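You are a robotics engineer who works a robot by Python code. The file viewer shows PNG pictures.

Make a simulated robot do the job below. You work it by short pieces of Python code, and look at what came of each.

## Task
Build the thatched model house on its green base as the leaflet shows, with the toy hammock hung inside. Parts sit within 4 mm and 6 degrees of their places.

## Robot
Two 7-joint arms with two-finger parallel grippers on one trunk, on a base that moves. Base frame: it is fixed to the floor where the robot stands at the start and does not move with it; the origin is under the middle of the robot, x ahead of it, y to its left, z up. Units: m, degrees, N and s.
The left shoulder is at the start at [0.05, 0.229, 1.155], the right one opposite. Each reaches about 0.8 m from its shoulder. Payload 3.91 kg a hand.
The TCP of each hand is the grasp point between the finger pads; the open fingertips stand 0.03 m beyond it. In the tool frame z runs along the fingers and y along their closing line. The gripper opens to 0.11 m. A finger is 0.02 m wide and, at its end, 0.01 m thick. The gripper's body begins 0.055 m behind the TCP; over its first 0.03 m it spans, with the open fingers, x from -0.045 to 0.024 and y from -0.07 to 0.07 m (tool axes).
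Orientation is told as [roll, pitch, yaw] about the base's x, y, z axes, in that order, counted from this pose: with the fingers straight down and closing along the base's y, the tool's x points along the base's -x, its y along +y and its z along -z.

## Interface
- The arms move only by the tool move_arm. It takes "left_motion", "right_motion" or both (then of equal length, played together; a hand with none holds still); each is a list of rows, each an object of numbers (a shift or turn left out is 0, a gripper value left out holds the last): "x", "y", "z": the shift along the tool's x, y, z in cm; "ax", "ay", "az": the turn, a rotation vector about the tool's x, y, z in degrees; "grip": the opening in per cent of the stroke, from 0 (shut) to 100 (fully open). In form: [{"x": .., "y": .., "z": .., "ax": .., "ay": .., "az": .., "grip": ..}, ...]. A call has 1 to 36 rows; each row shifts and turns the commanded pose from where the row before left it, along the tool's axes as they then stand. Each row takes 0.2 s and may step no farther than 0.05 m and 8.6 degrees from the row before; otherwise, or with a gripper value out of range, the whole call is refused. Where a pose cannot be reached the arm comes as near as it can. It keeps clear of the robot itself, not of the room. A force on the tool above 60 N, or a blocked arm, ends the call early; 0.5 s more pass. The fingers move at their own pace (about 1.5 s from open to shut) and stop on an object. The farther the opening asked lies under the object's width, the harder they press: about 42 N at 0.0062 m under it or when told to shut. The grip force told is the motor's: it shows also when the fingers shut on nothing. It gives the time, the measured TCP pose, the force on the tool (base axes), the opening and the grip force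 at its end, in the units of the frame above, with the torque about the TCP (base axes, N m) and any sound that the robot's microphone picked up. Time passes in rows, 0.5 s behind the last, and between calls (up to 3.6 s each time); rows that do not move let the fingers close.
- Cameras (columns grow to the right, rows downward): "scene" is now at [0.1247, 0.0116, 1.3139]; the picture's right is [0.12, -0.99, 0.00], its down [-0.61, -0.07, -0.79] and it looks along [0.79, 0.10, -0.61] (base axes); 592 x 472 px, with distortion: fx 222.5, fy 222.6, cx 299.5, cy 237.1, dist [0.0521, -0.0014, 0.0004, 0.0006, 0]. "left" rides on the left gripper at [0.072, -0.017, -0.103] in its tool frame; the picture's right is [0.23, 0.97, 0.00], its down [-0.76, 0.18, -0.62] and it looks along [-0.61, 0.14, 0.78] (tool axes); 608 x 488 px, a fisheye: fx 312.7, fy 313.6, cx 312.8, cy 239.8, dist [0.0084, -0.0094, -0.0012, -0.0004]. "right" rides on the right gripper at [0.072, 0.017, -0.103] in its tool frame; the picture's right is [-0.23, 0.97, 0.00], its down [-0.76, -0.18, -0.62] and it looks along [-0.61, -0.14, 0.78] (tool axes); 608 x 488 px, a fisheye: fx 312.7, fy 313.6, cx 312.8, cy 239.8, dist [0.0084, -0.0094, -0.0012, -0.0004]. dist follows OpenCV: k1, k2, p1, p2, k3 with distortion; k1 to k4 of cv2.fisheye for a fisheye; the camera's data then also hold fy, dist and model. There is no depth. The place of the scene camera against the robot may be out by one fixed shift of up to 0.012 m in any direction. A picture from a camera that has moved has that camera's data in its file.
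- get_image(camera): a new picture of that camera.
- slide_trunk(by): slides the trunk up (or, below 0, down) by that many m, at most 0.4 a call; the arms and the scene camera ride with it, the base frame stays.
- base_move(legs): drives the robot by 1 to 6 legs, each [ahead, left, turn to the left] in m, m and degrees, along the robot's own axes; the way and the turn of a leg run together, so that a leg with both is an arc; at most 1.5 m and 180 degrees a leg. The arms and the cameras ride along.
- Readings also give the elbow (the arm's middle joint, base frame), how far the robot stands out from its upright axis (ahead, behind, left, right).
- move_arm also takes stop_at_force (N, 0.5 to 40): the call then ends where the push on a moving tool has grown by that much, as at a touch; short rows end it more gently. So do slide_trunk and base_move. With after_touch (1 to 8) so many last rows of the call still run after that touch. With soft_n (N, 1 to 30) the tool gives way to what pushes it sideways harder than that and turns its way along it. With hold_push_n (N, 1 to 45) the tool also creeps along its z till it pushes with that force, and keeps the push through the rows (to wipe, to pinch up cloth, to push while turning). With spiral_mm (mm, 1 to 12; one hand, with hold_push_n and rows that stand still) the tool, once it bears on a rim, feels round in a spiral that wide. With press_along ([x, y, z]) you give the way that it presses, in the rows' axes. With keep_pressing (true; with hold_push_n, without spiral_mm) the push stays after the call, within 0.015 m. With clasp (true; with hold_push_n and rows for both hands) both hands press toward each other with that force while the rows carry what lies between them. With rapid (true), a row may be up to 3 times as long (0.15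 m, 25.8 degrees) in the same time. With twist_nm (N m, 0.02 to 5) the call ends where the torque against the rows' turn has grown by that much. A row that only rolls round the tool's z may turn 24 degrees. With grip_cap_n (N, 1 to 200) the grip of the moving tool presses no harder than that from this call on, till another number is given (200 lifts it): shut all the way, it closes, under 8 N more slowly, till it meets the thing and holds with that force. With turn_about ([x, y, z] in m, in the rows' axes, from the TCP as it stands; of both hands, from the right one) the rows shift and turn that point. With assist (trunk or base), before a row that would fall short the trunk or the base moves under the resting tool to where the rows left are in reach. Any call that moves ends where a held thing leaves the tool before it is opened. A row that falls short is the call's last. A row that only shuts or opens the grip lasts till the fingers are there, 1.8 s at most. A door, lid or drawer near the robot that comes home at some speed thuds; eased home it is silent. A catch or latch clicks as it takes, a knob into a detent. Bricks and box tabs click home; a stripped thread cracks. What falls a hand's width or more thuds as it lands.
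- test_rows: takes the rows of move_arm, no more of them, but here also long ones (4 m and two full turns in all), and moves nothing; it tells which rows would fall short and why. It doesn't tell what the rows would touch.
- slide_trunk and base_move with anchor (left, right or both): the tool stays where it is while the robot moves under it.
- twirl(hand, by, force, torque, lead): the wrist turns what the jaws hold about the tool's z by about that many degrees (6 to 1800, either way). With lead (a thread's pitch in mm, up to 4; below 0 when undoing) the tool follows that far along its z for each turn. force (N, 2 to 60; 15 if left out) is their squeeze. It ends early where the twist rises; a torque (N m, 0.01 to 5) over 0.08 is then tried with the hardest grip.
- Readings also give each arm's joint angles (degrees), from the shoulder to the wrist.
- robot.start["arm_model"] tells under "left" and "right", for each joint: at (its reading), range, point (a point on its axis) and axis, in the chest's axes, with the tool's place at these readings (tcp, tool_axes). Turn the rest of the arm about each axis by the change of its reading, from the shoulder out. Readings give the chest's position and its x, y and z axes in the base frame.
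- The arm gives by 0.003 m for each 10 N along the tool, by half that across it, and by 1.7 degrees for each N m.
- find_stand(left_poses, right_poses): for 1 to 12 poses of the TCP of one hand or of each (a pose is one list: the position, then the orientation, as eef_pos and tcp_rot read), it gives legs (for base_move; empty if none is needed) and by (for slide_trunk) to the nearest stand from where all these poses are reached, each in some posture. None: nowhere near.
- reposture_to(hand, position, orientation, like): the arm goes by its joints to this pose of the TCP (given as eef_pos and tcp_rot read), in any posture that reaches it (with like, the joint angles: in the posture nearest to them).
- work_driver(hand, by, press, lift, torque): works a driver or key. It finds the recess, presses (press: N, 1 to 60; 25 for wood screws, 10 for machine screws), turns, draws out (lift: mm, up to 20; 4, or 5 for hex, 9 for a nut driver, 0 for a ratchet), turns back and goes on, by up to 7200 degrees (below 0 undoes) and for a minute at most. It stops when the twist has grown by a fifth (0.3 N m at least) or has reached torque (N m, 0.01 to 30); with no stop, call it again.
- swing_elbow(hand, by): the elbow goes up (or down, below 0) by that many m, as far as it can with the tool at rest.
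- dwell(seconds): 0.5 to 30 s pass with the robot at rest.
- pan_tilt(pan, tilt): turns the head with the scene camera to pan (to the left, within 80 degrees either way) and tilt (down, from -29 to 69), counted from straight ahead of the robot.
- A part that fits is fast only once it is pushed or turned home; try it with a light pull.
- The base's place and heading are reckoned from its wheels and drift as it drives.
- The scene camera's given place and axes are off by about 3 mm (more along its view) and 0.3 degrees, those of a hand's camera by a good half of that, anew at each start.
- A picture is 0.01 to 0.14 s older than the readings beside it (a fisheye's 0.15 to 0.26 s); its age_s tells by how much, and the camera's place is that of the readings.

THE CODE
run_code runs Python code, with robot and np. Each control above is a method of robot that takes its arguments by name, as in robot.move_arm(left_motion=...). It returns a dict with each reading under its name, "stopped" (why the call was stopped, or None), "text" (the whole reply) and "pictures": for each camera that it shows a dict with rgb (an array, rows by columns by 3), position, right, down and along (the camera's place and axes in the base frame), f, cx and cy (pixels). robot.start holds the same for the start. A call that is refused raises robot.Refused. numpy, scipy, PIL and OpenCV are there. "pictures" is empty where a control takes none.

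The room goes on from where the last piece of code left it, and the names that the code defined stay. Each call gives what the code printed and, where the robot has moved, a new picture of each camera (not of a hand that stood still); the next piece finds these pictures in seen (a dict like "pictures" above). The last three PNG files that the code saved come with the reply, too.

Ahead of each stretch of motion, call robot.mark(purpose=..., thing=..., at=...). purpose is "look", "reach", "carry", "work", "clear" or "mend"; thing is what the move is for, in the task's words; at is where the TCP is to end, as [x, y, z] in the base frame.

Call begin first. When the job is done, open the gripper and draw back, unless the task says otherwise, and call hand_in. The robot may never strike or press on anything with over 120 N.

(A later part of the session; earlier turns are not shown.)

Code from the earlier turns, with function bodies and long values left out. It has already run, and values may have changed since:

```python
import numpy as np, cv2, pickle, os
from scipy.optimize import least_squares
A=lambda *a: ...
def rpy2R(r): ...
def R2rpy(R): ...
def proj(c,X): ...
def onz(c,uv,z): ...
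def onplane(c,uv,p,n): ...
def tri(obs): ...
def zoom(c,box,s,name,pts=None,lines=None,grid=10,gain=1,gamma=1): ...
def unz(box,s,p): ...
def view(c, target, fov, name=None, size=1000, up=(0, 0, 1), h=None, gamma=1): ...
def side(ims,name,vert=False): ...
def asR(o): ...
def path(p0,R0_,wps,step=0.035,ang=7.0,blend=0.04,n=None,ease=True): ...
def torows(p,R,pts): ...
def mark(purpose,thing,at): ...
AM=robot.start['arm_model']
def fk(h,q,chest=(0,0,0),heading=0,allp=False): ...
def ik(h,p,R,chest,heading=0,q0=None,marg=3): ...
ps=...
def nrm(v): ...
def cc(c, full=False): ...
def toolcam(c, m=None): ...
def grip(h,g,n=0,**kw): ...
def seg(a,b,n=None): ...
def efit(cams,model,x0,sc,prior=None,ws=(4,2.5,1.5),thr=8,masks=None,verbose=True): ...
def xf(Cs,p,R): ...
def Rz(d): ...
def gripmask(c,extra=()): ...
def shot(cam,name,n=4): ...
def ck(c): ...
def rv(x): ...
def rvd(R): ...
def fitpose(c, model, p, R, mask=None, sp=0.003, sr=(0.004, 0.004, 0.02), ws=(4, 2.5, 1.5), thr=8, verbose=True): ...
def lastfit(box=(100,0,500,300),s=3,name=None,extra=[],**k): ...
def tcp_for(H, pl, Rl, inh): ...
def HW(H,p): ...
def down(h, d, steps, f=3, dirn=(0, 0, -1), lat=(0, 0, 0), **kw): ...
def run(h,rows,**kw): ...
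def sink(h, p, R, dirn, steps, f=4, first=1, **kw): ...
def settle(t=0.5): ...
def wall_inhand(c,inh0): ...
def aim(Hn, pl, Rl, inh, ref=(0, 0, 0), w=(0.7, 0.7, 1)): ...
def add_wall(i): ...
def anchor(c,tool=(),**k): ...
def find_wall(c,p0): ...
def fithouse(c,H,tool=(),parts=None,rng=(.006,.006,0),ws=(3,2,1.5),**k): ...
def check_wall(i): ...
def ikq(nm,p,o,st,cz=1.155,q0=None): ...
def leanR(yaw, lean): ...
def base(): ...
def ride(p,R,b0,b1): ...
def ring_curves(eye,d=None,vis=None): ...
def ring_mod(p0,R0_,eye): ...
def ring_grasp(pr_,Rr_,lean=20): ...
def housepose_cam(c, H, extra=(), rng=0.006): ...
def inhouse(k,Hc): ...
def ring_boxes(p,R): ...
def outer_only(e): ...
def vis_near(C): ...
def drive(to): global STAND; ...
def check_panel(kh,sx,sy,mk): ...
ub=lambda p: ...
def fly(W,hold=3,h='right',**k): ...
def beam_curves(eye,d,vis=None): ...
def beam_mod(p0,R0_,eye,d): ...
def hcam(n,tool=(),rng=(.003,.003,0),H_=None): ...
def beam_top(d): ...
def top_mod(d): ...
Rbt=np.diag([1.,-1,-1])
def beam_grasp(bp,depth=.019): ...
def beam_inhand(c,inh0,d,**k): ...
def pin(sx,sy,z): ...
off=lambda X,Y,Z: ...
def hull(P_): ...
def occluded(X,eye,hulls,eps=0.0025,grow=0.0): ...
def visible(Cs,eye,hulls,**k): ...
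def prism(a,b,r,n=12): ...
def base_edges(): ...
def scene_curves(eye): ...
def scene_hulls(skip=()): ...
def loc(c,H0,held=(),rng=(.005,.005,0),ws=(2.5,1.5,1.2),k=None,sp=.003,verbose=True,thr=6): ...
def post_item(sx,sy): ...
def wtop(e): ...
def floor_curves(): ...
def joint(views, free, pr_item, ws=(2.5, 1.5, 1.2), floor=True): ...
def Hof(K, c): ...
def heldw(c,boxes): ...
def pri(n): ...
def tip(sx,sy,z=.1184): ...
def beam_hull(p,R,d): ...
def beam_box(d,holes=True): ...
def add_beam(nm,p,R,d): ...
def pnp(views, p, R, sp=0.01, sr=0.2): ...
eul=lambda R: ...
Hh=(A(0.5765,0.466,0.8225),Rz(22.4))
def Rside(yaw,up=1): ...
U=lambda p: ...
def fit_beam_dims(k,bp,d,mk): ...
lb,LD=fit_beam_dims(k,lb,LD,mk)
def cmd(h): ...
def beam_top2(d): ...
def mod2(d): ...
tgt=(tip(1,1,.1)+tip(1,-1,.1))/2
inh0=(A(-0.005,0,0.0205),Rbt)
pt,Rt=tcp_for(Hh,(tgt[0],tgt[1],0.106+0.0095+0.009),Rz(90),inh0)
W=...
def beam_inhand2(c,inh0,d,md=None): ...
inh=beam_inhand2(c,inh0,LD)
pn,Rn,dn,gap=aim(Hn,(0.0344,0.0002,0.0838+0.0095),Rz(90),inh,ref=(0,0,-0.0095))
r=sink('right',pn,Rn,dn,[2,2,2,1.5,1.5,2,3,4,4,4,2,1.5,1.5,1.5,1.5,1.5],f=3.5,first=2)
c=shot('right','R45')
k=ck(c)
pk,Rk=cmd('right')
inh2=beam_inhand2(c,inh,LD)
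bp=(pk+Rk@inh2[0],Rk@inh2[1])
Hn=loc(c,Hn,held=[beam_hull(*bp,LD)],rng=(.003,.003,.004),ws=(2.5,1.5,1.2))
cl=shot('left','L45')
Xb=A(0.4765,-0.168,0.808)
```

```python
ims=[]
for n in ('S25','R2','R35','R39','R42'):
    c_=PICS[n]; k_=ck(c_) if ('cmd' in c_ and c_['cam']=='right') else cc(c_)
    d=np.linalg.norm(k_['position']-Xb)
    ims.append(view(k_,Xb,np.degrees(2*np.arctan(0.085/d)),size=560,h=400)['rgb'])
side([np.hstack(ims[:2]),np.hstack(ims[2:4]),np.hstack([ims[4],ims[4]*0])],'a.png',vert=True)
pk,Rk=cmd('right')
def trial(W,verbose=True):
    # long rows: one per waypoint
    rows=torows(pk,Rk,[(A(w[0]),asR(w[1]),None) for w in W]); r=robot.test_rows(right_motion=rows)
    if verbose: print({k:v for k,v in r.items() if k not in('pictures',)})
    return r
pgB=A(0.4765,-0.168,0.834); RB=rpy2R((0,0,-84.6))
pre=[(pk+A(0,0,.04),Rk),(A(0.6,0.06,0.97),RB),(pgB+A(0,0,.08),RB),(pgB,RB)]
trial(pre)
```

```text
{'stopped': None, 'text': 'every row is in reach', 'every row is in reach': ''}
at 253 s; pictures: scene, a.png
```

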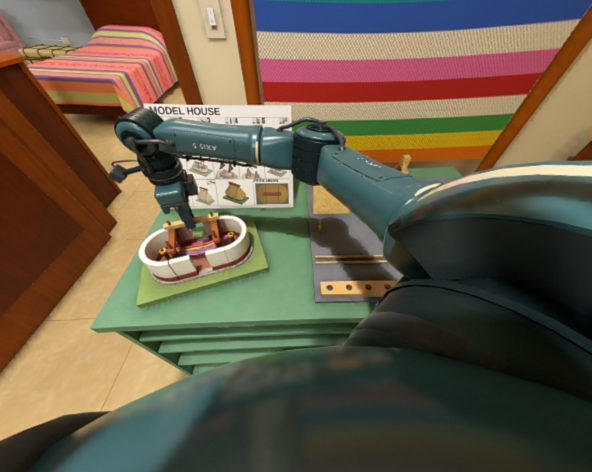

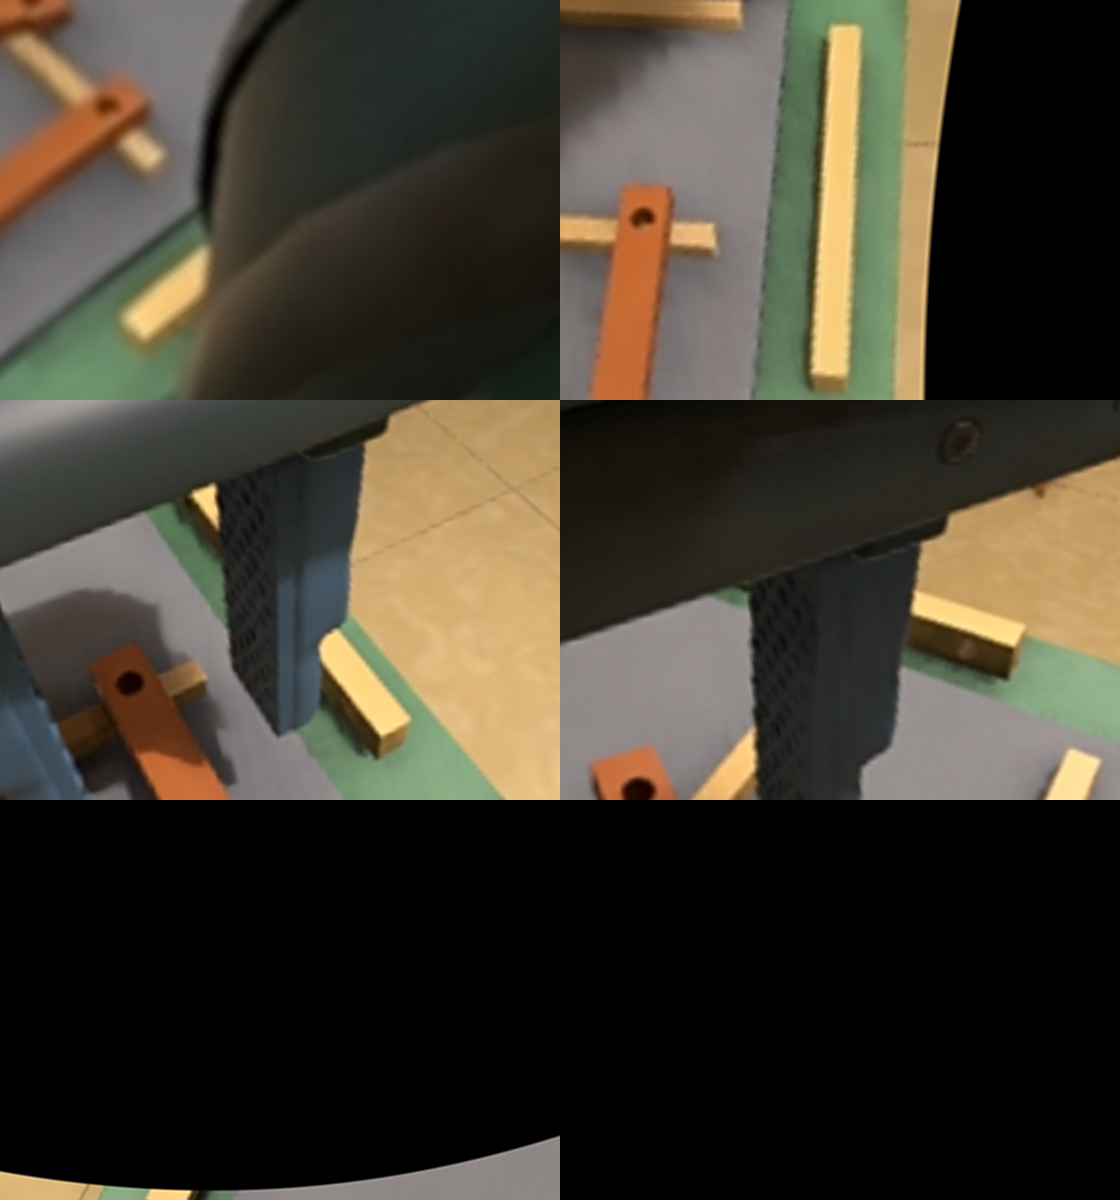

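```python
st=base(); chest=A(ST['chest position'])
def joints_xyz(q): 
    P,Ro,pts,axs=fk('right',q,chest,st[2],True); return pts
for q in ([52,20,-97,104,143,112,9],[4,2,-43,104,101,67,-17],[32,19,-75,104,-55,-98,-4],[15,11,-56,104,-69,-82,-13]):
    p=joints_xyz(q); print(q,'elbow',p[3].round(3),'wrist',p[5].round(3))
print(joints_xyz(ST['right_joint angles']).round(3))
pre=[(pk+A(0,0,.04),Rk),(A(0.6,0.06,0.97),RB),(pgB,RB),(pgB+A(0.03,0,.12),RB),(A(0.6,0.06,0.99),RB)]
for up in (1,-1):
    Rf=Rside(22.4,up); pf=HW(Hh,(-0.034,0,0.088))-Rf[:,2]*0.026
    print('up',up,'direct',trial(pre+[(A(0.58,0.27,1.02),RB),(pf+A(-.01,0,.1),Rf),(pf,Rf)],False)['text'])
    for hd in (100,80,60):
      for pitch in (0,-20):
        z=Rz(hd)@A(np.cos(np.radians(pitch)),0,np.sin(np.radians(pitch))); y=nrm(np.cross(z,A(0,0,1))); Rm=np.c_[np.cross(y,z),y,z]; Rm=Rm@Rz(-45*up)
        print('  via',hd,pitch,trial(pre+[(A(0.56,0.47,1.03),Rm),(pf+A(-.01,0,.1),Rf),(pf,Rf)],False)['text'][:250])
```

```text
[52, 20, -97, 104, 143, 112, 9] elbow [0.539 0.153 0.972] wrist [0.343 0.373 0.912]
[4, 2, -43, 104, 101, 67, -17] elbow [0.336 0.077 0.849] wrist [0.342 0.371 0.91 ]
[32, 19, -75, 104, -55, -98, -4] elbow [0.486 0.106 0.906] wrist [0.344 0.372 0.91 ]
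[15, 11, -56, 104, -69, -82, -13] elbow [0.407 0.083 0.863] wrist [0.341 0.372 0.911]
[[0.267 0.095 1.157]
 [0.313 0.049 1.157]
 [0.397 0.085 1.142]
 [0.587 0.188 1.109]
 [0.606 0.284 1.112]
 [0.607 0.487 1.128]
 [0.606 0.487 1.073]]
up 1 direct right hand would fall short: row 4, 5, 6 (row 4: joint 2 at its end (1 is at the shoulder); short by 0.025 m and 0.0 degrees; another posture of the arm reaches the last pose; with assist the robot looks for a place from which the rows are in reach)
  via 100 0 right hand would fall short: row 4, 5, 6, 7, 8 (row 4: joint 2 at its end (1 is at the shoulder); short by 0.025 m and 0.0 degrees; another posture of the arm reaches the last pose; with assist the robot looks for a place from which the rows are in r
  via 100 -20 right hand would fall short: row 4, 5, 6, 7, 8 (row 4: joint 2 at its end (1 is at the shoulder); short by 0.025 m and 0.0 degrees; another posture of the arm reaches the last pose; with assist the robot looks for a place from which the rows are in r
  via 80 0 right hand would fall short: row 4, 5, 6, 7, 8 (row 4: joint 2 at its end (1 is at the shoulder); short by 0.025 m and 0.0 degrees; another posture of the arm reaches the last pose; with assist the robot looks for a place from which the rows are in r
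  via 80 -20 right hand would fall short: row 4, 5, 6, 7, 8 (row 4: joint 2 at its end (1 is at the shoulder); short by 0.025 m and 0.0 degrees; another posture of the arm reaches the last pose; with assist the robot looks for a place from which the rows are in r
  via 60 0 right hand would fall short: row 4, 5, 6, 7, 8 (row 4: joint 2 at its end (1 is at the shoulder); short by 0.025 m and 0.0 degrees; another posture of the arm reaches the last pose; with assist the robot looks for a place from which the rows are in r
  via 60 -20 right hand would fall short: row 4, 5, 6, 7, 8 (row 4: joint 2 at its end (1 is at the shoulder); short by 0.025 m and 0.0 degrees; another posture of the arm reaches the last pose; with assist the robot looks for a place from which the rows are in r
up -1 direct right hand would fall short: row 4, 5, 6, 7, 8 (row 4: joint 2 at its end (1 is at the shoulder); short by 0.025 m and 0.0 degrees; another posture of the arm reaches the last pose; with assist the robot looks for a place from which the rows are in reach)
  via 100 0 right hand would fall short: row 4, 5, 6, 7, 8 (row 4: joint 2 at its end (1 is at the shoulder); short by 0.025 m and 0.0 degrees; another posture of the arm reaches the last pose; with assist the robot looks for a place from which the rows are in r
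  via 100 -20 right hand would fall short: row 4, 5, 6, 7, 8 (row 4: joint 2 at its end (1 is at the shoulder); short by 0.025 m and 0.0 degrees; another posture of the arm reaches the last pose; with assist the robot looks for a place from which the rows are in r
  via 80 0 right hand would fall short: row 4, 5, 6, 7, 8 (row 4: joint 2 at its end (1 is at the shoulder); short by 0.025 m and 0.0 degrees; another posture of the arm reaches the last pose; with assist the robot looks for a place from which the rows are in r
  via 80 -20 right hand would fall short: row 4, 5, 6, 7, 8 (row 4: joint 2 at its end (1 is at the shoulder); short by 0.025 m and 0.0 degrees; another posture of the arm reaches the last pose; with assist the robot looks for a place from which the rows are in r
  via 60 0 right hand would fall short: row 4, 5, 6, 7, 8 (row 4: joint 2 at its end (1 is at the shoulder); short by 0.025 m and 0.0 degrees; another posture of the arm reaches the last pose; with assist the robot looks for a place from which the rows are in r
  via 60 -20 right hand would fall short: row 4, 5, 6, 7, 8 (row 4: joint 2 at its end (1 is at the shoulder); short by 0.025 m and 0.0 degrees; another posture of the arm reaches the last pose; with assist the robot looks for a place from which the rows are in r
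at 253 s; pictures: scene
```

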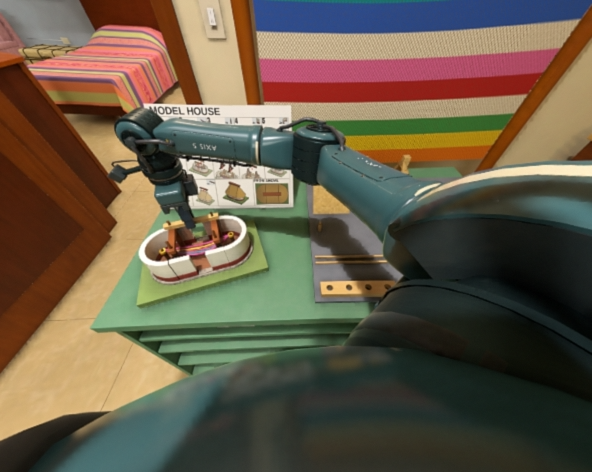

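```python
def short(t): return t.replace('right hand would fall short: ','')[:110]
for dz in (0.06,0.11):
  D=A(0,0,-dz)
  pre=[(pk+A(0,0,.04),Rk),(A(0.6,0.06,0.97)+D,RB),(pgB+D,RB),(pgB+A(0.02,0,.06)+D,RB),(A(0.58,0.06,0.95)+D,RB)]
  for up in (1,-1):
    Rf=Rside(22.4,up); pf=HW(Hh,(-0.034,0,0.088))-Rf[:,2]*0.026+D
    print(dz,'up',up,'direct',short(trial(pre+[(A(0.56,0.27,1.0)+D,RB),(pf+A(-.01,0,.08),Rf),(pf,Rf)],False)['text']))
    for hd,pitch in ((100,0),(80,-20),(60,-20)):
        z=Rz(hd)@A(np.cos(np.radians(pitch)),0,np.sin(np.radians(pitch))); y=nrm(np.cross(z,A(0,0,1))); Rm=np.c_[np.cross(y,z),y,z]; Rm=Rm@Rz(-45*up)
        print('  via',hd,pitch,short(trial(pre+[(A(0.54,0.47,1.02)+D,Rm),(pf+A(-.01,0,.08),Rf),(pf,Rf)],False)['text']))
```

```text
0.06 up 1 direct every row is in reach
  via 100 0 row 7, 8 (row 7: the arm would meet the robot's body; short by 0.028 m and 51.0 degrees; another posture of th
  via 80 -20 row 7, 8 (row 7: joint 5 at its end (1 is at the shoulder); short by 0.043 m and 59.0 degrees; another posture
  via 60 -20 row 6, 7, 8 (row 6: joint 5 at its end (1 is at the shoulder); short by 0.092 m and 16.0 degrees; another post
0.06 up -1 direct row 7, 8 (row 7: the arm would meet the robot's body; short by 0.074 m and 69.0 degrees; another posture of th
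  via 100 0 every row is in reach
  via 80 -20 row 7, 8 (row 7: the arm would meet the robot's body; short by 0.039 m and 63.0 degrees; another posture of th
  via 60 -20 row 6, 7, 8 (row 6: joint 5 at its end (1 is at the shoulder); short by 0.063 m and 16.0 degrees; another post
0.11 up 1 direct row 8 (row 8: joint 3, 5 at its end (1 is at the shoulder); short by 0.009 m and 0.0 degrees; another posture 
  via 100 0 row 7, 8 (row 7: the arm would meet the robot's body; short by 0.027 m and 49.0 degrees; another posture of th
  via 80 -20 row 7, 8 (row 7: the arm would meet the robot's body; short by 0.042 m and 57.0 degrees; another posture of th
  via 60 -20 row 6, 7, 8 (row 6: joint 5 at its end (1 is at the shoulder); short by 0.136 m and 23.0 degrees; another post
0.11 up -1 direct row 7, 8 (row 7: the arm would meet the robot's body; short by 0.07 m and 65.0 degrees; another posture of the
  via 100 0 row 7, 8 (row 7: the arm would meet the robot's body; short by 0.025 m and 45.0 degrees; another posture of th
  via 80 -20 row 7, 8 (row 7: the arm would meet the robot's body; short by 0.037 m and 60.0 degrees; another posture of th
  via 60 -20 row 6, 7, 8 (row 6: joint 5 at its end (1 is at the shoulder); short by 0.064 m and 16.0 degrees; another post
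at 253 s; pictures: scene
```

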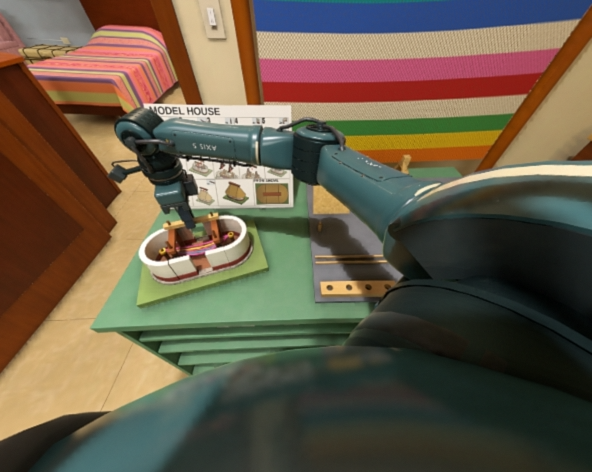

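```python
pk,Rk=cmd('right')
mark('clear','long beam',pk+A(0,0,.05))
grip('right',24,1)
ph=A(0.486,-0.174,0.868)
mark('reach','long beam',A(0.486,-0.174,0.838))
W=[(pk+A(0,0,.045),Rk),(A(0.595,0.06,0.955),rpy2R((0,0,-78)),32),(ph+A(0.004,0.01,0.04),RB),(ph,RB)]
r=fly(W,blend=0.03)
c=shot('right','R46'); k=ck(c); mk=gripmask(c)
zoom(k,(190,20,460,300),3.8,'a.png',grid=20,gamma=.85)
```

```text
r t253.9 cmd [0.6074 0.4838 0.9395] [ -0.1  -0.2 -67.8] dev [ 1.4 -0.9 -3.6] [0.3 0.3 0.3] F [0.3, -0.4, 0.3] T [0.0, -0.02, 0.03] op 0.0257 gf 0.1 q [80, 22, -78, 68, -102, 94, -23]  
r t258.8 cmd [ 0.486 -0.174  0.868] [  0.    0.  -84.6] dev [ 1.5  0.6 -6.9] [0.2 0.3 0.3] F [-0.1, -0.2, -0.1] T [0.04, -0.01, 0.0] op 0.0349 gf 0.1 q [41, 139, -110, 129, -87, 27, -71]
at 259 s; pictures: scene, right, a.png
```

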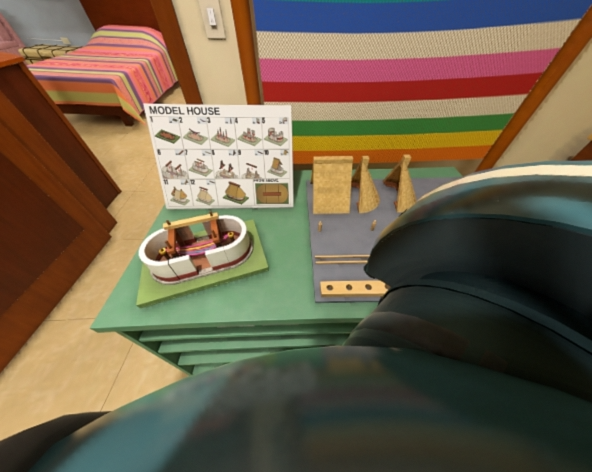

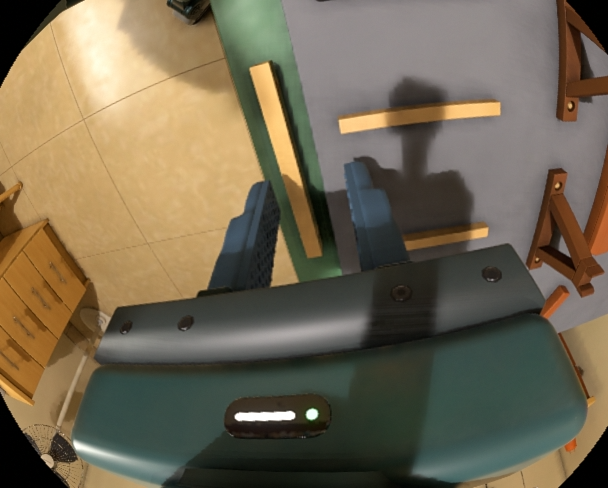

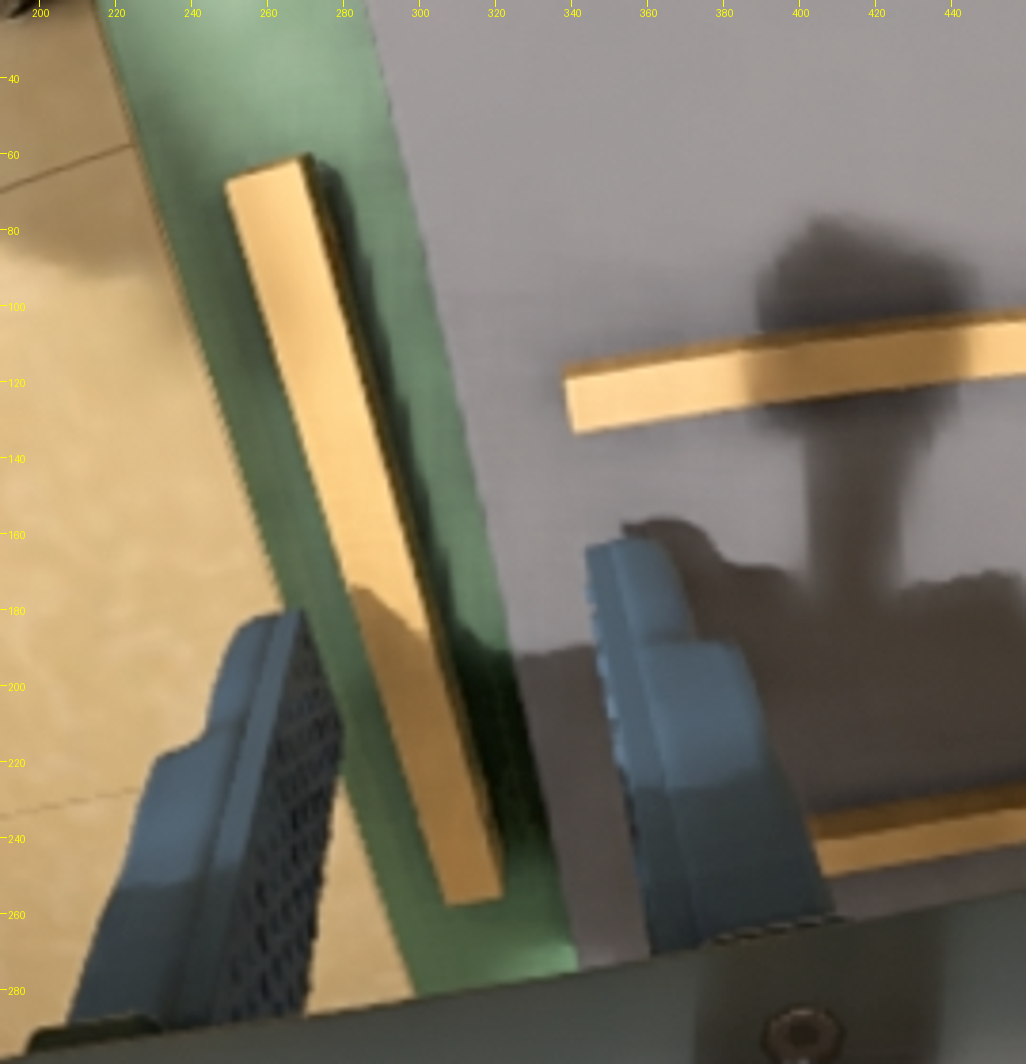

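```python
box=(190,20,460,300); U=lambda p: unz(box,3.8,p)
l,w=0.062,0.005
L=[((l,w,0),U((225,182))),((l,-w,0),U((300,158))),((-l,w,0),U((447,905))),((-l,-w,0),U((502,897)))]
sb=pnp([(k,L)],A(0.4765,-0.168,0.822),Rz(95),sr=.01); print(sb[0],eul(sb[1]))
def m(x,i):
    w=0.005+x[6]; C=[seg((-l*.95,s*w,0),(l*.95,s*w,0),50) for s in(-1,1)]+[seg((s*l,-w*.8,0),(s*l,w*.8,0),8) for s in(-1,1)]
    return xf(C,sb[0]+x[:3],rv(x[3:6])@sb[1])
pr=A([.003]*3+[.005,.005,.03,.001]); x=efit([k],m,np.zeros(7),pr,prior=pr,masks=[mk],ws=(2,1.5,1.2),thr=5)
sb=(sb[0]+x[:3],rv(x[3:6])@sb[1]); print(sb[0],eul(sb[1]),'thick',2*(0.005+x[6]))
zt=sb[0][2]-0.014
def inb(uv,z): return ((sb[1].T@(onz(k,U(uv),z)-sb[0]))*1000).round(1)
print('mat edge',inb((420,230),zt+.004),inb((513,650),zt+.004),inb((578,960),zt+.004))
print('table edge',inb((130,140),zt),inb((280,600),zt),inb((414,990),zt))
print('batten1',inb((563,380),zt+.012),inb((573,433),zt+.012),'batten2',inb((815,842),zt+.012))
pk,Rk=cmd('right'); print('tcp in beam',((sb[1].T@(pk-sb[0]))*1000).round(1),'reading',ST['right_eef_pos'], 'table z by reading',zt+ST['right_eef_pos'][2]-pk[2])
DEVa=np.array(DEV); print(DEVa[-14:].round(1))
```

```text
pnp rms px 0.23
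[ 0.4747 -0.175   0.8165] [94.8  0.  -0. ]
efit n [100] med|r| [0.1] inl [100]
[ 0.4746 -0.1752  0.8163] [94.9  0.  -0. ] thick 0.009996829607368423
mat edge [ 47.8 -16.8 -10. ] [-20.  -15.6 -10. ] [-90.1 -14.5 -10. ]
table edge [ 71.1  19.1 -14. ] [ -4.8  19.2 -14. ] [-95.1  19.9 -14. ]
batten1 [ 24.6 -31.4  -2. ] [ 16.7 -31.3  -2. ] batten2 [-63.8 -60.6  -2. ]
tcp in beam [  0.2 -11.5  51.7] reading [0.4875, -0.1734, 0.8611] table z by reading 0.7954304532635853
[[ 2.1 -0.5  2.5  0.5  0.2 -0.2]
 [ 1.9  0.4  1.4  0.2  0.  -0.1]
 [ 2.5  0.4 -0.8  0.  -0.  -0.2]
 [ 1.3 -0.2 -2.3  0.3  0.2  0.1]
 [ 3.5 -0.1 -1.5  0.  -0.6 -0. ]
 [ 3.   1.6 -1.3  0.2  0.1  0.2]
 [ 2.4  0.6 -1.1  0.2  0.1  0.1]
 [ 2.7 -0.2 -7.4  0.1  0.1 -0.2]
 [ 0.8  0.4 -4.7  0.  -0.1 -0.2]
 [ 0.8  0.2 -1.8  0.  -0.1 -0.2]
 [ 0.7  0.2 -2.3  0.1 -0.2 -0.2]
 [ 1.8 -0.7 -1.2  0.1 -0.1  0.1]
 [ 1.4 -0.9 -3.6  0.3  0.3  0.3]
 [ 1.5  0.6 -6.9  0.2  0.3  0.3]]
at 259 s; pictures: none, as the robot has not moved
```

```python
rgs=A(AM['right']['range'])
def scan(p,R,cz,n=60,st_=None):
    s_=st if st_ is None else st_; out=[]
    for i in range(n):
        q,e=ik('right',p,R,(s_[0],s_[1],cz),s_[2],q0=np.random.uniform(rgs[:,0],rgs[:,1]),marg=0)
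        if e<1e-3: out.append(q)
    return np.array(out)
def marg(q): return np.minimum(q-rgs[:,0],rgs[:,1]-q).min()
for cz in (1.157,1.21):
  for th in (-15,0,20):
    Rf=Rside(22.4+th,1); pf=HW(Hh,(-0.034,0,0.088))-Rf[:,2]*0.026
    Q=scan(pf,Rf,cz,150); Q1=[q for q in Q if q[4]<0 and q[5]>0]
    print(cz,th,len(Q),[ (q.round().astype(int).tolist(),round(marg(q))) for q in sorted(Q1,key=marg,reverse=True)[:2]])
pk,Rk=cmd('right')
for phi in (45,55):
  for y in (-0.117,-0.195):
    Rt=rv(Rz(94.4)@A(1,0,0)*np.radians(-phi))@RB; g=A(0.55,y,0.8223); pt=g-Rt[:,2]*0.026
    print(phi,y,Rt[:,2].round(2),short(trial([(A(0.4746,-0.175,0.838),RB),(A(0.4746,-0.175,0.86),RB),(pt+A(0,0,.02),Rt),(pt,Rt)],False)['text']),ik('right',pt,Rt,chest,st[2])[0].round())
```

```text
1.157 -15 68 [([94, -15, -146, 92, -130, 115, 68], 0), ([95, -16, -147, 92, -129, 114, 68], 0)]
1.157 0 79 [([94, -8, -147, 104, -149, 115, 67], 0), ([94, -7, -147, 104, -150, 115, 66], 0)]
1.157 20 78 []
1.21 -15 37 []
1.21 0 43 [([83, -6, -147, 95, -158, 115, 64], 0), ([83, -6, -147, 95, -158, 115, 64], 0)]
1.21 20 90 []
45 -0.117 [ 0.71  0.05 -0.71] every row is in reach [  73.  144. -129.  133. -161.   24.  -19.]
45 -0.195 [ 0.71  0.05 -0.71] every row is in reach [  66.  144. -130.  119. -161.    3.  -18.]
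55 -0.117 [ 0.82  0.06 -0.57] every row is in reach [  76.  144. -130.  130. -161.   20.  -21.]
55 -0.195 [ 0.82  0.06 -0.57] every row is in reach [  71.  144. -132.  113. -161.   -5.  -22.]
at 259 s; pictures: scene
```

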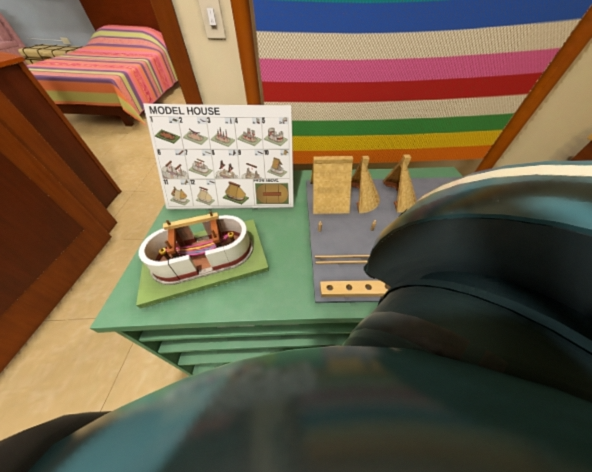

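```python
Rg=sb[1]@Rbt.T; Rg=rpy2R((0,0,-85.1)); inh0=(A(0,0,0.0235),Rbt); pg=sb[0]-Rg@inh0[0]
mark('reach','long beam',pg)
pk,Rk=cmd('right')
pts=path(pk,Rk,[(pg+A(0,0,0.012),Rg,24),(pg,Rg)],step=0.008,blend=0.004)
r=run('right',torows(pk,Rk,pts),stop_at_force=4); assert not r['stopped']
r=grip('right',0,1,grip_cap_n=30); assert 0.006<r['right_opening']<0.012
ps=sb[0]+sb[1]@A(0.0546,-0.060,0); ps[2]=pg[2]+0.012
mark('carry','long beam',ps)
r=fly([(pg+A(0.002,0.002,0.026),Rg),(ps+A(0,0,.016),Rg),(ps+A(0,0,.007),Rg)],hold=3,step=0.025,blend=0.012)
c=shot('right','R47'); k=ck(c); pk,Rk=cmd('right')
SD=A(0.124,0.010,0.014)
def rect_top(l,w): return [seg((-l*.95,s*w,0),(l*.95,s*w,0),50) for s in(-1,1)]+[seg((s*l,-w*.8,0),(s*l,w*.8,0),8) for s in(-1,1)]
C_=rect_top(.062,.005); ih=beam_inhand2(c,inh0,None,md=lambda p,R,e: xf(C_,p,R))
lastfit((200,30,460,300),3.8,'a.png')
```

```text
stop; left to go [ 0.  0. -2.]
r t260.8 cmd [ 0.4746 -0.1752  0.8418] [  0.    0.  -85.1] dev [ 1.2  0.6 -3. ] [ 0.3  0.2 -0.1] F [0.5, 0.3, 0.5] T [0.02, -0.07, 0.02] op 0.0261 gf 0.0 q [42, 136, -115, 128, -96, 22, -63] STOP stopped in row 5 (right hand): the force on the tool changed by as much as was asked; the commanded pose now l 
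Traceback (most recent call last):
  File "code118", line 5, in <module>
    r=run('right',torows(pk,Rk,pts),stop_at_force=4); assert not r['stopped']
                                                             ^^^^^^^^^^^^^^^^
AssertionError
at 261 s; pictures: scene, right
```

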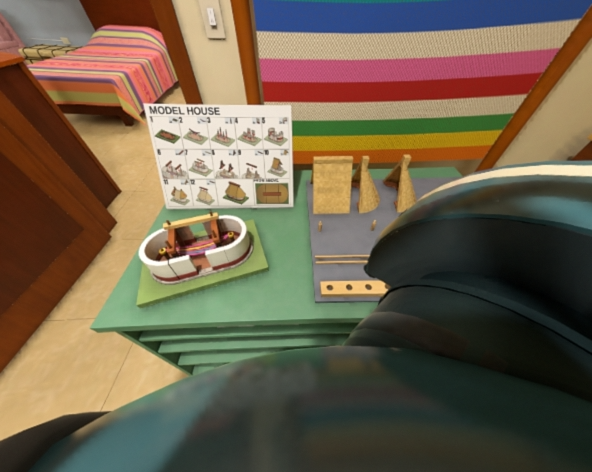

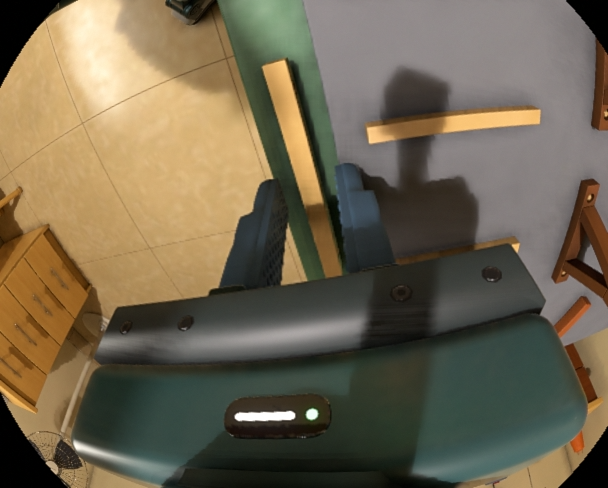

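```python
print(r['stopped'])
c=shot('right','R47'); t=toolcam(c); mk=gripmask(c)
def rect_top(l,w): return [seg((-l*.95,s*w,0),(l*.95,s*w,0),50) for s in(-1,1)]+[seg((s*l,-w*.8,0),(s*l,w*.8,0),8) for s in(-1,1)]
k6=ck(PICS['R46'])
# triangulate a few marks in R46 and carry them over: beam end, batten ends
box=(240,40,560,200); zoom(t,box,3.6,'a.png',grid=20)
zoom(k6,(220,40,540,200),3.6,'b.png',grid=20)
C_=rect_top(.062,.005); md=lambda p,R,e: xf(C_,p,R)
for z0 in (0.018,0.021,0.024,0.027):
    ih=fitpose(t,md,A(0,0,z0),Rbt,mk,sp=(.003,.002,.004),sr=(.004,.004,.01),ws=(4,2.5,1.5,1.2),thr=5,verbose=False); print(z0,(ih[0]*1000).round(1),(efit.sd[:3]*1000).round(1))
```

```text
stopped in row 5 (right hand): the force on the tool changed by as much as was asked; the commanded pose now lies on the row's line, as far along as the tool got
0.018 [ 0.7 -0.1 27.7] [0.1 0.1 0.8]
0.021 [ 0.7 -0.2 28. ] [0.1 0.1 0.8]
0.024 [ 0.7 -0.2 28.2] [0.1 0.1 0.8]
0.027 [ 0.7 -0.2 28.4] [0.1 0.1 0.8]
at 261 s; pictures: a.png, b.png
```

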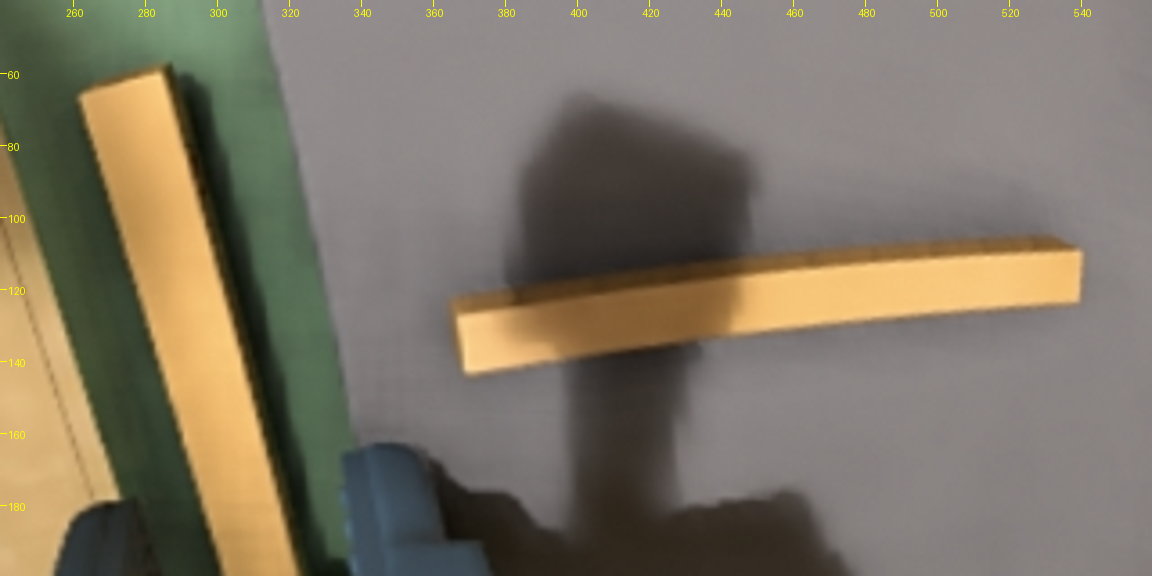

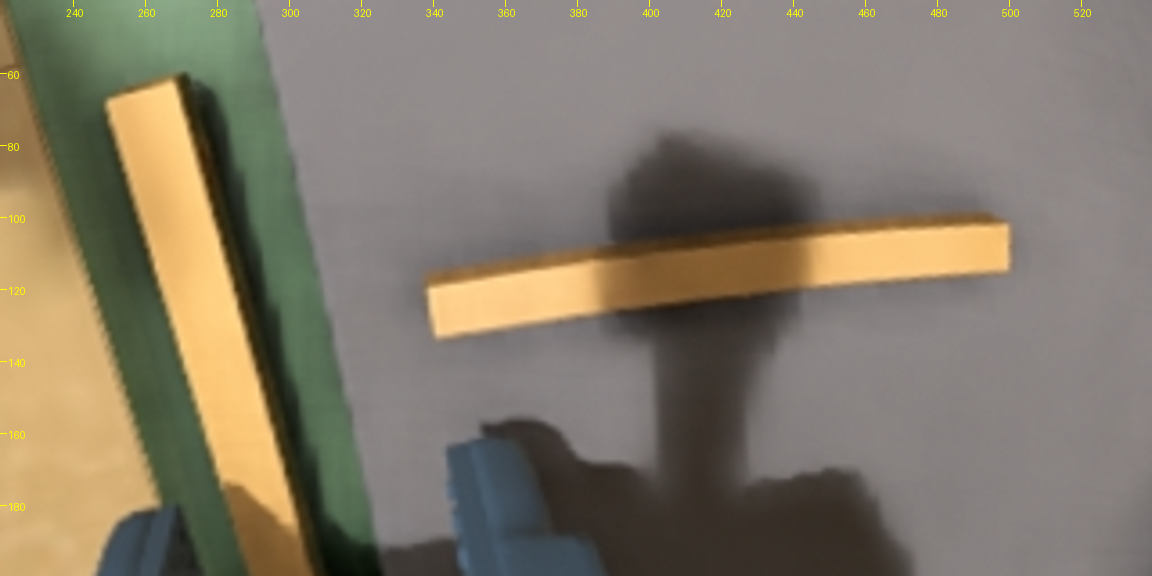

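```python
Ua=lambda p: unz((240,40),3.6,p); Ub=lambda p: unz((220,40),3.6,p)
pa=[Ua(p) for p in [(79,96),(163,69),(456,314),(466,376),(1083,251),(1080,302),(451,298),(1060,236)]]
pb=[Ub(p) for p in [(105,101),(175,78),(428,288),(435,339),(1009,223),(1010,270),(425,274),(990,213)]]
t6=toolcam(PICS['R46']); pk6,Rk6=PICS['R46']['cmd']; pk,Rk=cmd('right')
def res(x):
    kk=dict(ck(c)); kk['position']=kk['position']+x[:3]; Xs=x[3:].reshape(-1,3)
    o=[(proj(kk,Xs)-A(pa)).ravel()/.3,(proj(k6,Xs)-A(pb)).ravel()/.3,(Xs[:2,2]-sb[0][2])/.0002,(Xs[2:6,2]-Xs[2:6,2].mean())/.0002,(Xs[6:,:2]-Xs[[2,4],:2]).ravel()/.0002,x[:3]/.004]
    return np.concatenate(o)
X0=onz(k6,A(pb),0.814); X0[6:,2]-=.008
s=least_squares(res,np.r_[0,0,0,X0.ravel()],x_scale=.001); print((s.x[:3]*1000).round(1),np.abs(s.fun).max()); print(((s.x[3:].reshape(-1,3)-sb[0])@sb[1]*1000).round(1))
print('depth',(pk[2]+s.x[2]-sb[0][2])*1000); print(r['text'])
```

```text
[ 0.8 -0.8  4. ] 1.7743002409818114
[[  61.7    5.     0. ]
 [  62.2   -5.1    0. ]
 [  28.2  -31.5    9.7]
 [  20.6  -31.2    9.7]
 [  27.1 -117.3    9.7]
 [  19.8 -117.5    9.7]
 [  28.3  -31.6    3.5]
 [  27.2 -117.3    4.1]]
depth 29.498310073359015
time_s: 260.8
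left_eef_pos: [0.2638, 0.6156, 1.0298]
left_tcp_rot: [0.3, -50.0, -27.5]
left_force: [-0.4, 0.5, -0.4]
left_ft_torque: [-0.04, 0.0, 0.0]
left_opening: 0.1099
left_finger_force: 0.1
left_joint angles: [53.6, 75.8, -50.2, 119.7, 113.4, -55.9, -38.7]
left_elbow: [-0.1635, 0.6378, 1.1127]
right_eef_pos: [0.4758, -0.1746, 0.8388]
right_tcp_rot: [-0.2, 0.3, -85.2]
right_force: [0.5, 0.3, 0.5]
right_ft_torque: [0.02, -0.07, 0.02]
right_opening: 0.0261
right_finger_force: 0.0
right_joint angles: [41.5, 135.7, -115.3, 127.9, -95.5, 22.4, -63.3]
right_elbow: [0.3706, -0.2158, 1.3062]
right joints allow a turn about the tool's z of: [240.0, -180.0]
trunk travel left (down, up): [-0.377, 0.126]
robot x, y, heading: [0.1164, 0.1742, 45.1]
stands out: [0.487, 0.295, 0.594, 0.556]
chest position: [0.116, 0.1741, 1.1564]
chest axes: [[0.7099, 0.7043, 0.0], [-0.7043, 0.7099, -0.0001], [-0.0001, 0.0001, 1.0]]
head pan, tilt: [-42.0, 48.0]
stopped in row 5 (right hand): the force on the tool changed by as much as was asked; the commanded pose now lies on the row's line, as far along as the tool got
at 261 s; pictures: none, as the robot has not moved
```

```python
k5=ck(PICS['R35']); k9=ck(PICS['R39'])
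zoom(k5,(200,140,440,240),4.8,'a.png',grid=20,gamma=.7)
zoom(k9,(150,160,360,280),5.4,'b.png',grid=20,gamma=.7)
zoom(ck(c),(230,140,420,290),6,'c.png',grid=20,gamma=.6)
```

```text
at 261 s; pictures: a.png, b.png, c.png
```

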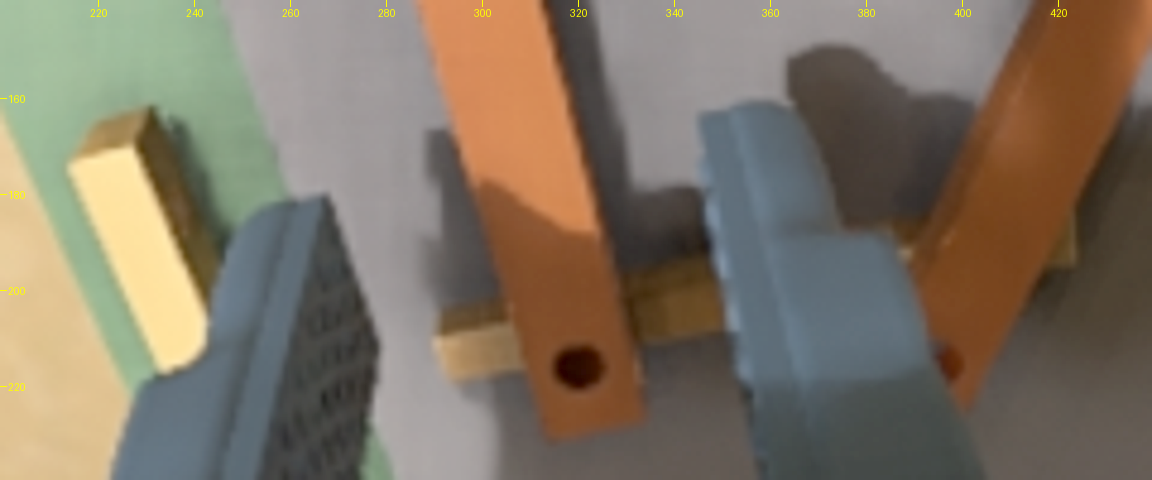

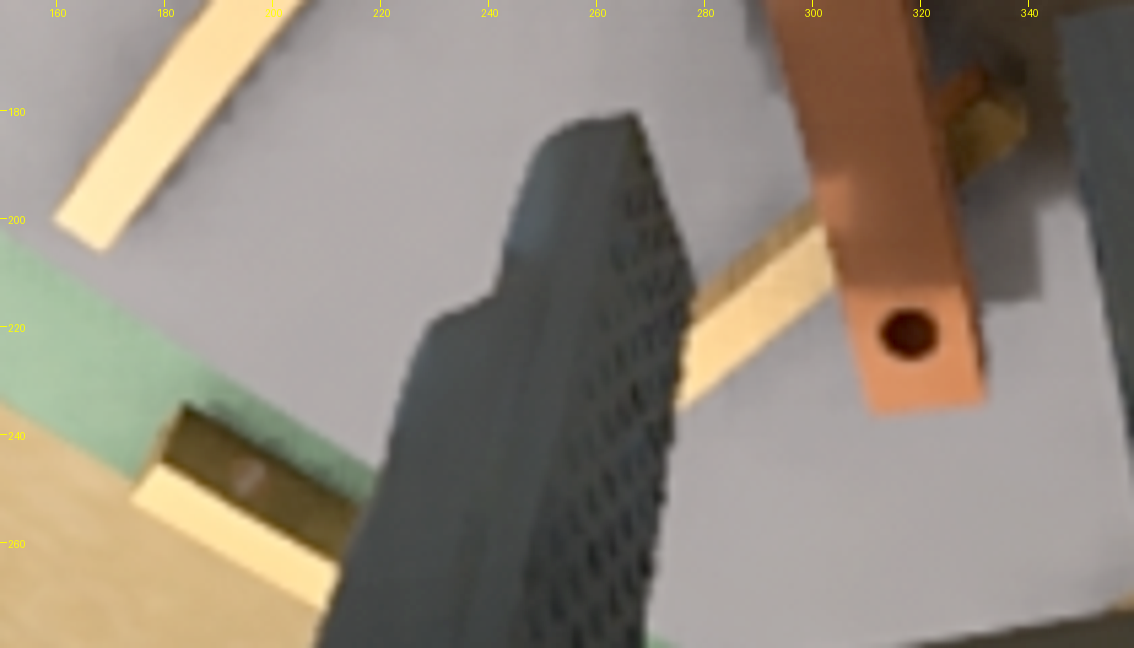

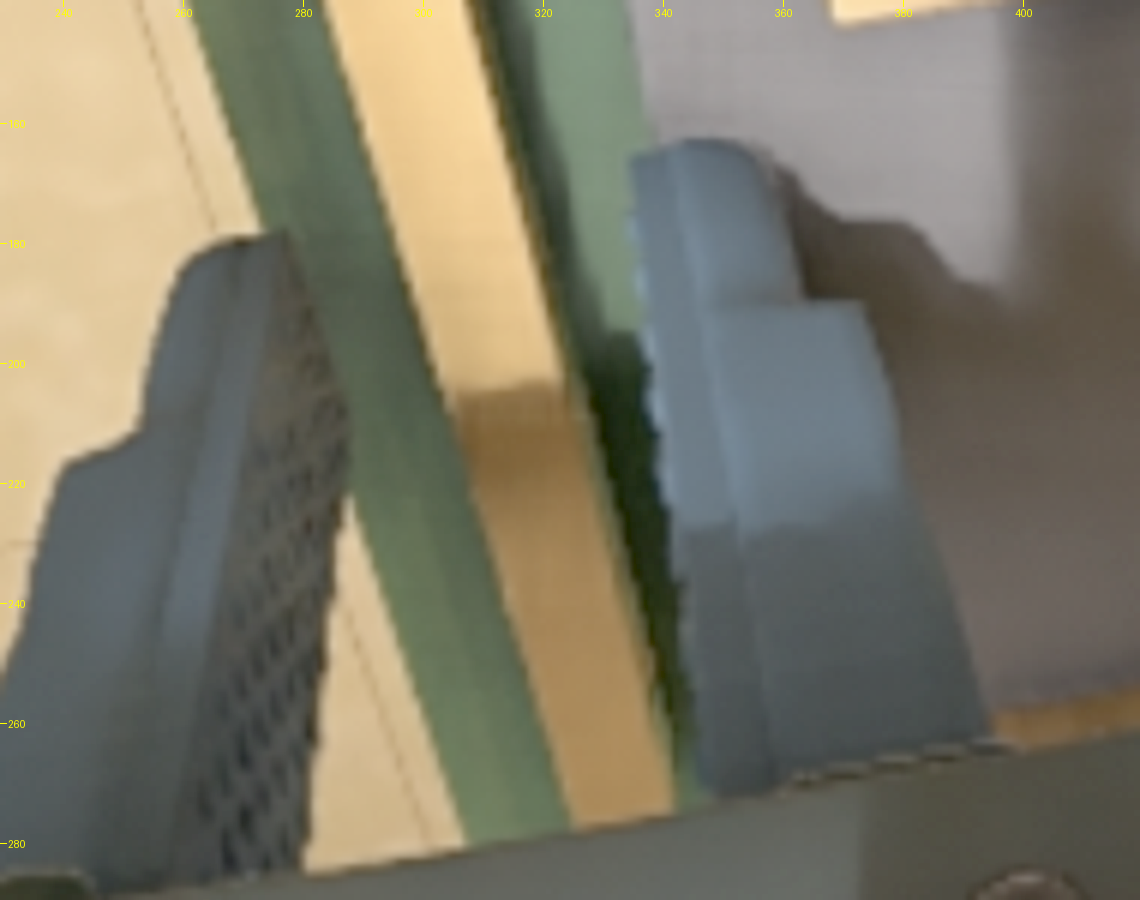

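```python
U5=lambda p: unz((200,140),4.8,p); U9=lambda p: unz((150,160),5.4,p); k7=ck(c)
obs={'b0':[(k6,pb[0]),(k5,U5((69,167))),(k9,U9((131,497)))],'b1':[(k6,pb[1]),(k5,U5((133,144))),(k9,U9((160,462)))],
 'b1low':[(k5,U5((154,106))),(k9,U9((186,403)))],
 't0':[(k6,pb[2]),(k5,U5((434,337)))],'t1':[(k6,pb[3]),(k5,U5((452,381)))],'t0low':[(k6,pb[6]),(k5,U5((443,315)))],
 't4':[(k6,pb[4]),(k9,U9((1000,92)))],'t5':[(k6,pb[5]),(k9,U9((1028,125))),(k5,U5((1076,263)))]}
for n,o in obs.items(): print(n,tri(o))
# mat edge: height at which two views agree
for z in (0.800,0.804,0.808,0.812,0.816):
    e6=onz(k6,A([unz((190,20),3.8,p) for p in[(420,230),(513,650)]]),z); e9=onz(k9,A([U9((5,232)),U9((370,465))]),z)
    f=lambda E: E[0,0]+(-0.13-E[0,1])*(E[1,0]-E[0,0])/(E[1,1]-E[0,1])
    t6_=onz(k6,A([unz((190,20),3.8,p) for p in[(130,140),(280,600)]]),z); t9=onz(k9,A([U9((2,402)),U9((130,476))]),z)
    print(z,'mat',round(f(e6),4),round(f(e9),4),'table edge',round(f(t6_),4),round(f(t9),4))
```

```text
b0 (array([ 0.4644, -0.1138,  0.8134]), [1.38, 1.55, 0.62])
b1 (array([ 0.4743, -0.1125,  0.8135]), [1.12, 1.56, 0.67])
b1low (array([ 0.4756, -0.112 ,  0.8027]), [0.93, 0.79])
t0 (array([ 0.5058, -0.1518,  0.8056]), [2.94, 2.3])
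t1 (array([ 0.5064, -0.1612,  0.8031]), [3.29, 2.58])
t0low (array([ 0.5064, -0.1515,  0.7997]), [3.88, 3.06])
t4 (array([ 0.597 , -0.1422,  0.814 ]), [1.09, 1.02])
t5 (array([ 0.5976, -0.1483,  0.8146]), [1.58, 1.01, 1.56])
0.8 mat 0.4871 0.4832 table edge 0.4509 0.4539
0.804 mat 0.4874 0.4871 table edge 0.452 0.4586
0.808 mat 0.4877 0.4911 table edge 0.4532 0.4633
0.812 mat 0.488 0.4951 table edge 0.4543 0.468
0.816 mat 0.4882 0.499 table edge 0.4554 0.4727
at 261 s; pictures: none, as the robot has not moved
```

```python
r=down('right',None,[1.3,1.3,1.3,1.3,0],f=4)
c=shot('right','R48'); t=toolcam(c); mk=gripmask(c)
ih=fitpose(t,md,A(0,0,0.024),Rbt,mk,sp=(.003,.002,.004),sr=(.004,.004,.01),ws=(4,2.5,1.5,1.2),thr=5,verbose=False); print((ih[0]*1000).round(1))
```

```text
stop; left to go [ 0.   0.  -5.2]
r t261.9 cmd [ 0.4746 -0.1752  0.8418] [  0.    0.  -85.1] dev [ 1.2  0.7 -3. ] [ 0.3  0.2 -0.1] F [-1.1, 0.4, 0.3] T [-0.01, 0.0, -0.02] op 0.0261 gf 0.1 q [41, 136, -115, 128, -96, 22, -63] STOP stopped in row 3 (right hand): the force on the tool changed by as much as was asked; the commanded pose now l 
[ 0.6 -0.2 28.3]
at 262 s; pictures: scene
```

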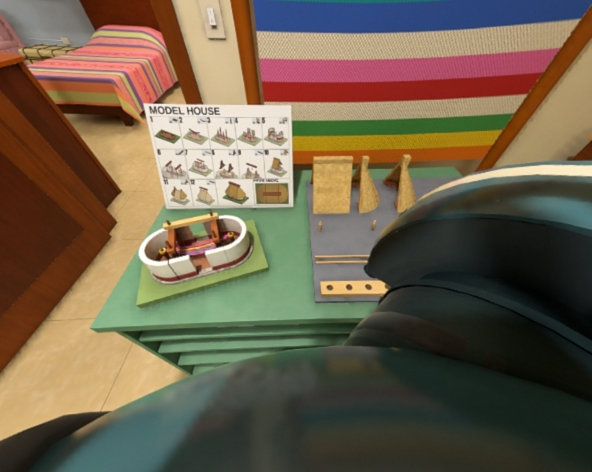

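```python
r=run('right',[{'z':-0.05,'grip':0}]+[{'grip':0}]*5,grip_cap_n=30)
c=shot('right','R49'); t=toolcam(c); mk=gripmask(c); mk[236:277,303:324]=False
for th in (0.009,0.0095,0.010):
    C_=rect_top(.062,th/2); md=lambda p,R,e: xf(C_,p,R)
    ih=fitpose(t,md,A(0,0,0.024),Rbt,mk,sp=(.003,.002,.006),sr=(.004,.004,.01),ws=(4,2.5,1.5,1.2),thr=5,verbose=False); print(th,(ih[0]*1000).round(2))
lastfit((220,40,420,290),4.2,'a.png',gamma=.7)
Xh=onplane(k9,U9((248,478)),tri(obs['b1'])[0],Rz(94.9)@A(0,1,0)); Xe=onplane(k9,A([U9((160,462)),U9((186,403))]),tri(obs['b1'])[0],Rz(94.9)@A(0,1,0))
print('hole from end',((Xe[0]-Xh)@Rz(94.9)*1000).round(1),'side height',((Xe[0]-Xe[1])*1000).round(1))
```

```text
r t263.9 cmd [ 0.4746 -0.1752  0.8423] [  0.    0.  -85.1] dev [ 1.3  0.2 -3.5] [ 0.3  0.2 -0.1] F [0.2, -0.2, -0.1] T [0.0, -0.01, 0.0] op 0.0089 gf 27.9 q [41, 136, -115, 128, -95, 22, -64]  
0.009 [ 2.1   1.4  15.68]
0.0095 [ 1.68  0.59 21.51]
0.01 [ 1.23 -0.29 28.  ]
hole from end [13.3 -0.   6.1] side height [-0.   0.5 12.4]
at 264 s; pictures: scene, right, a.png
```

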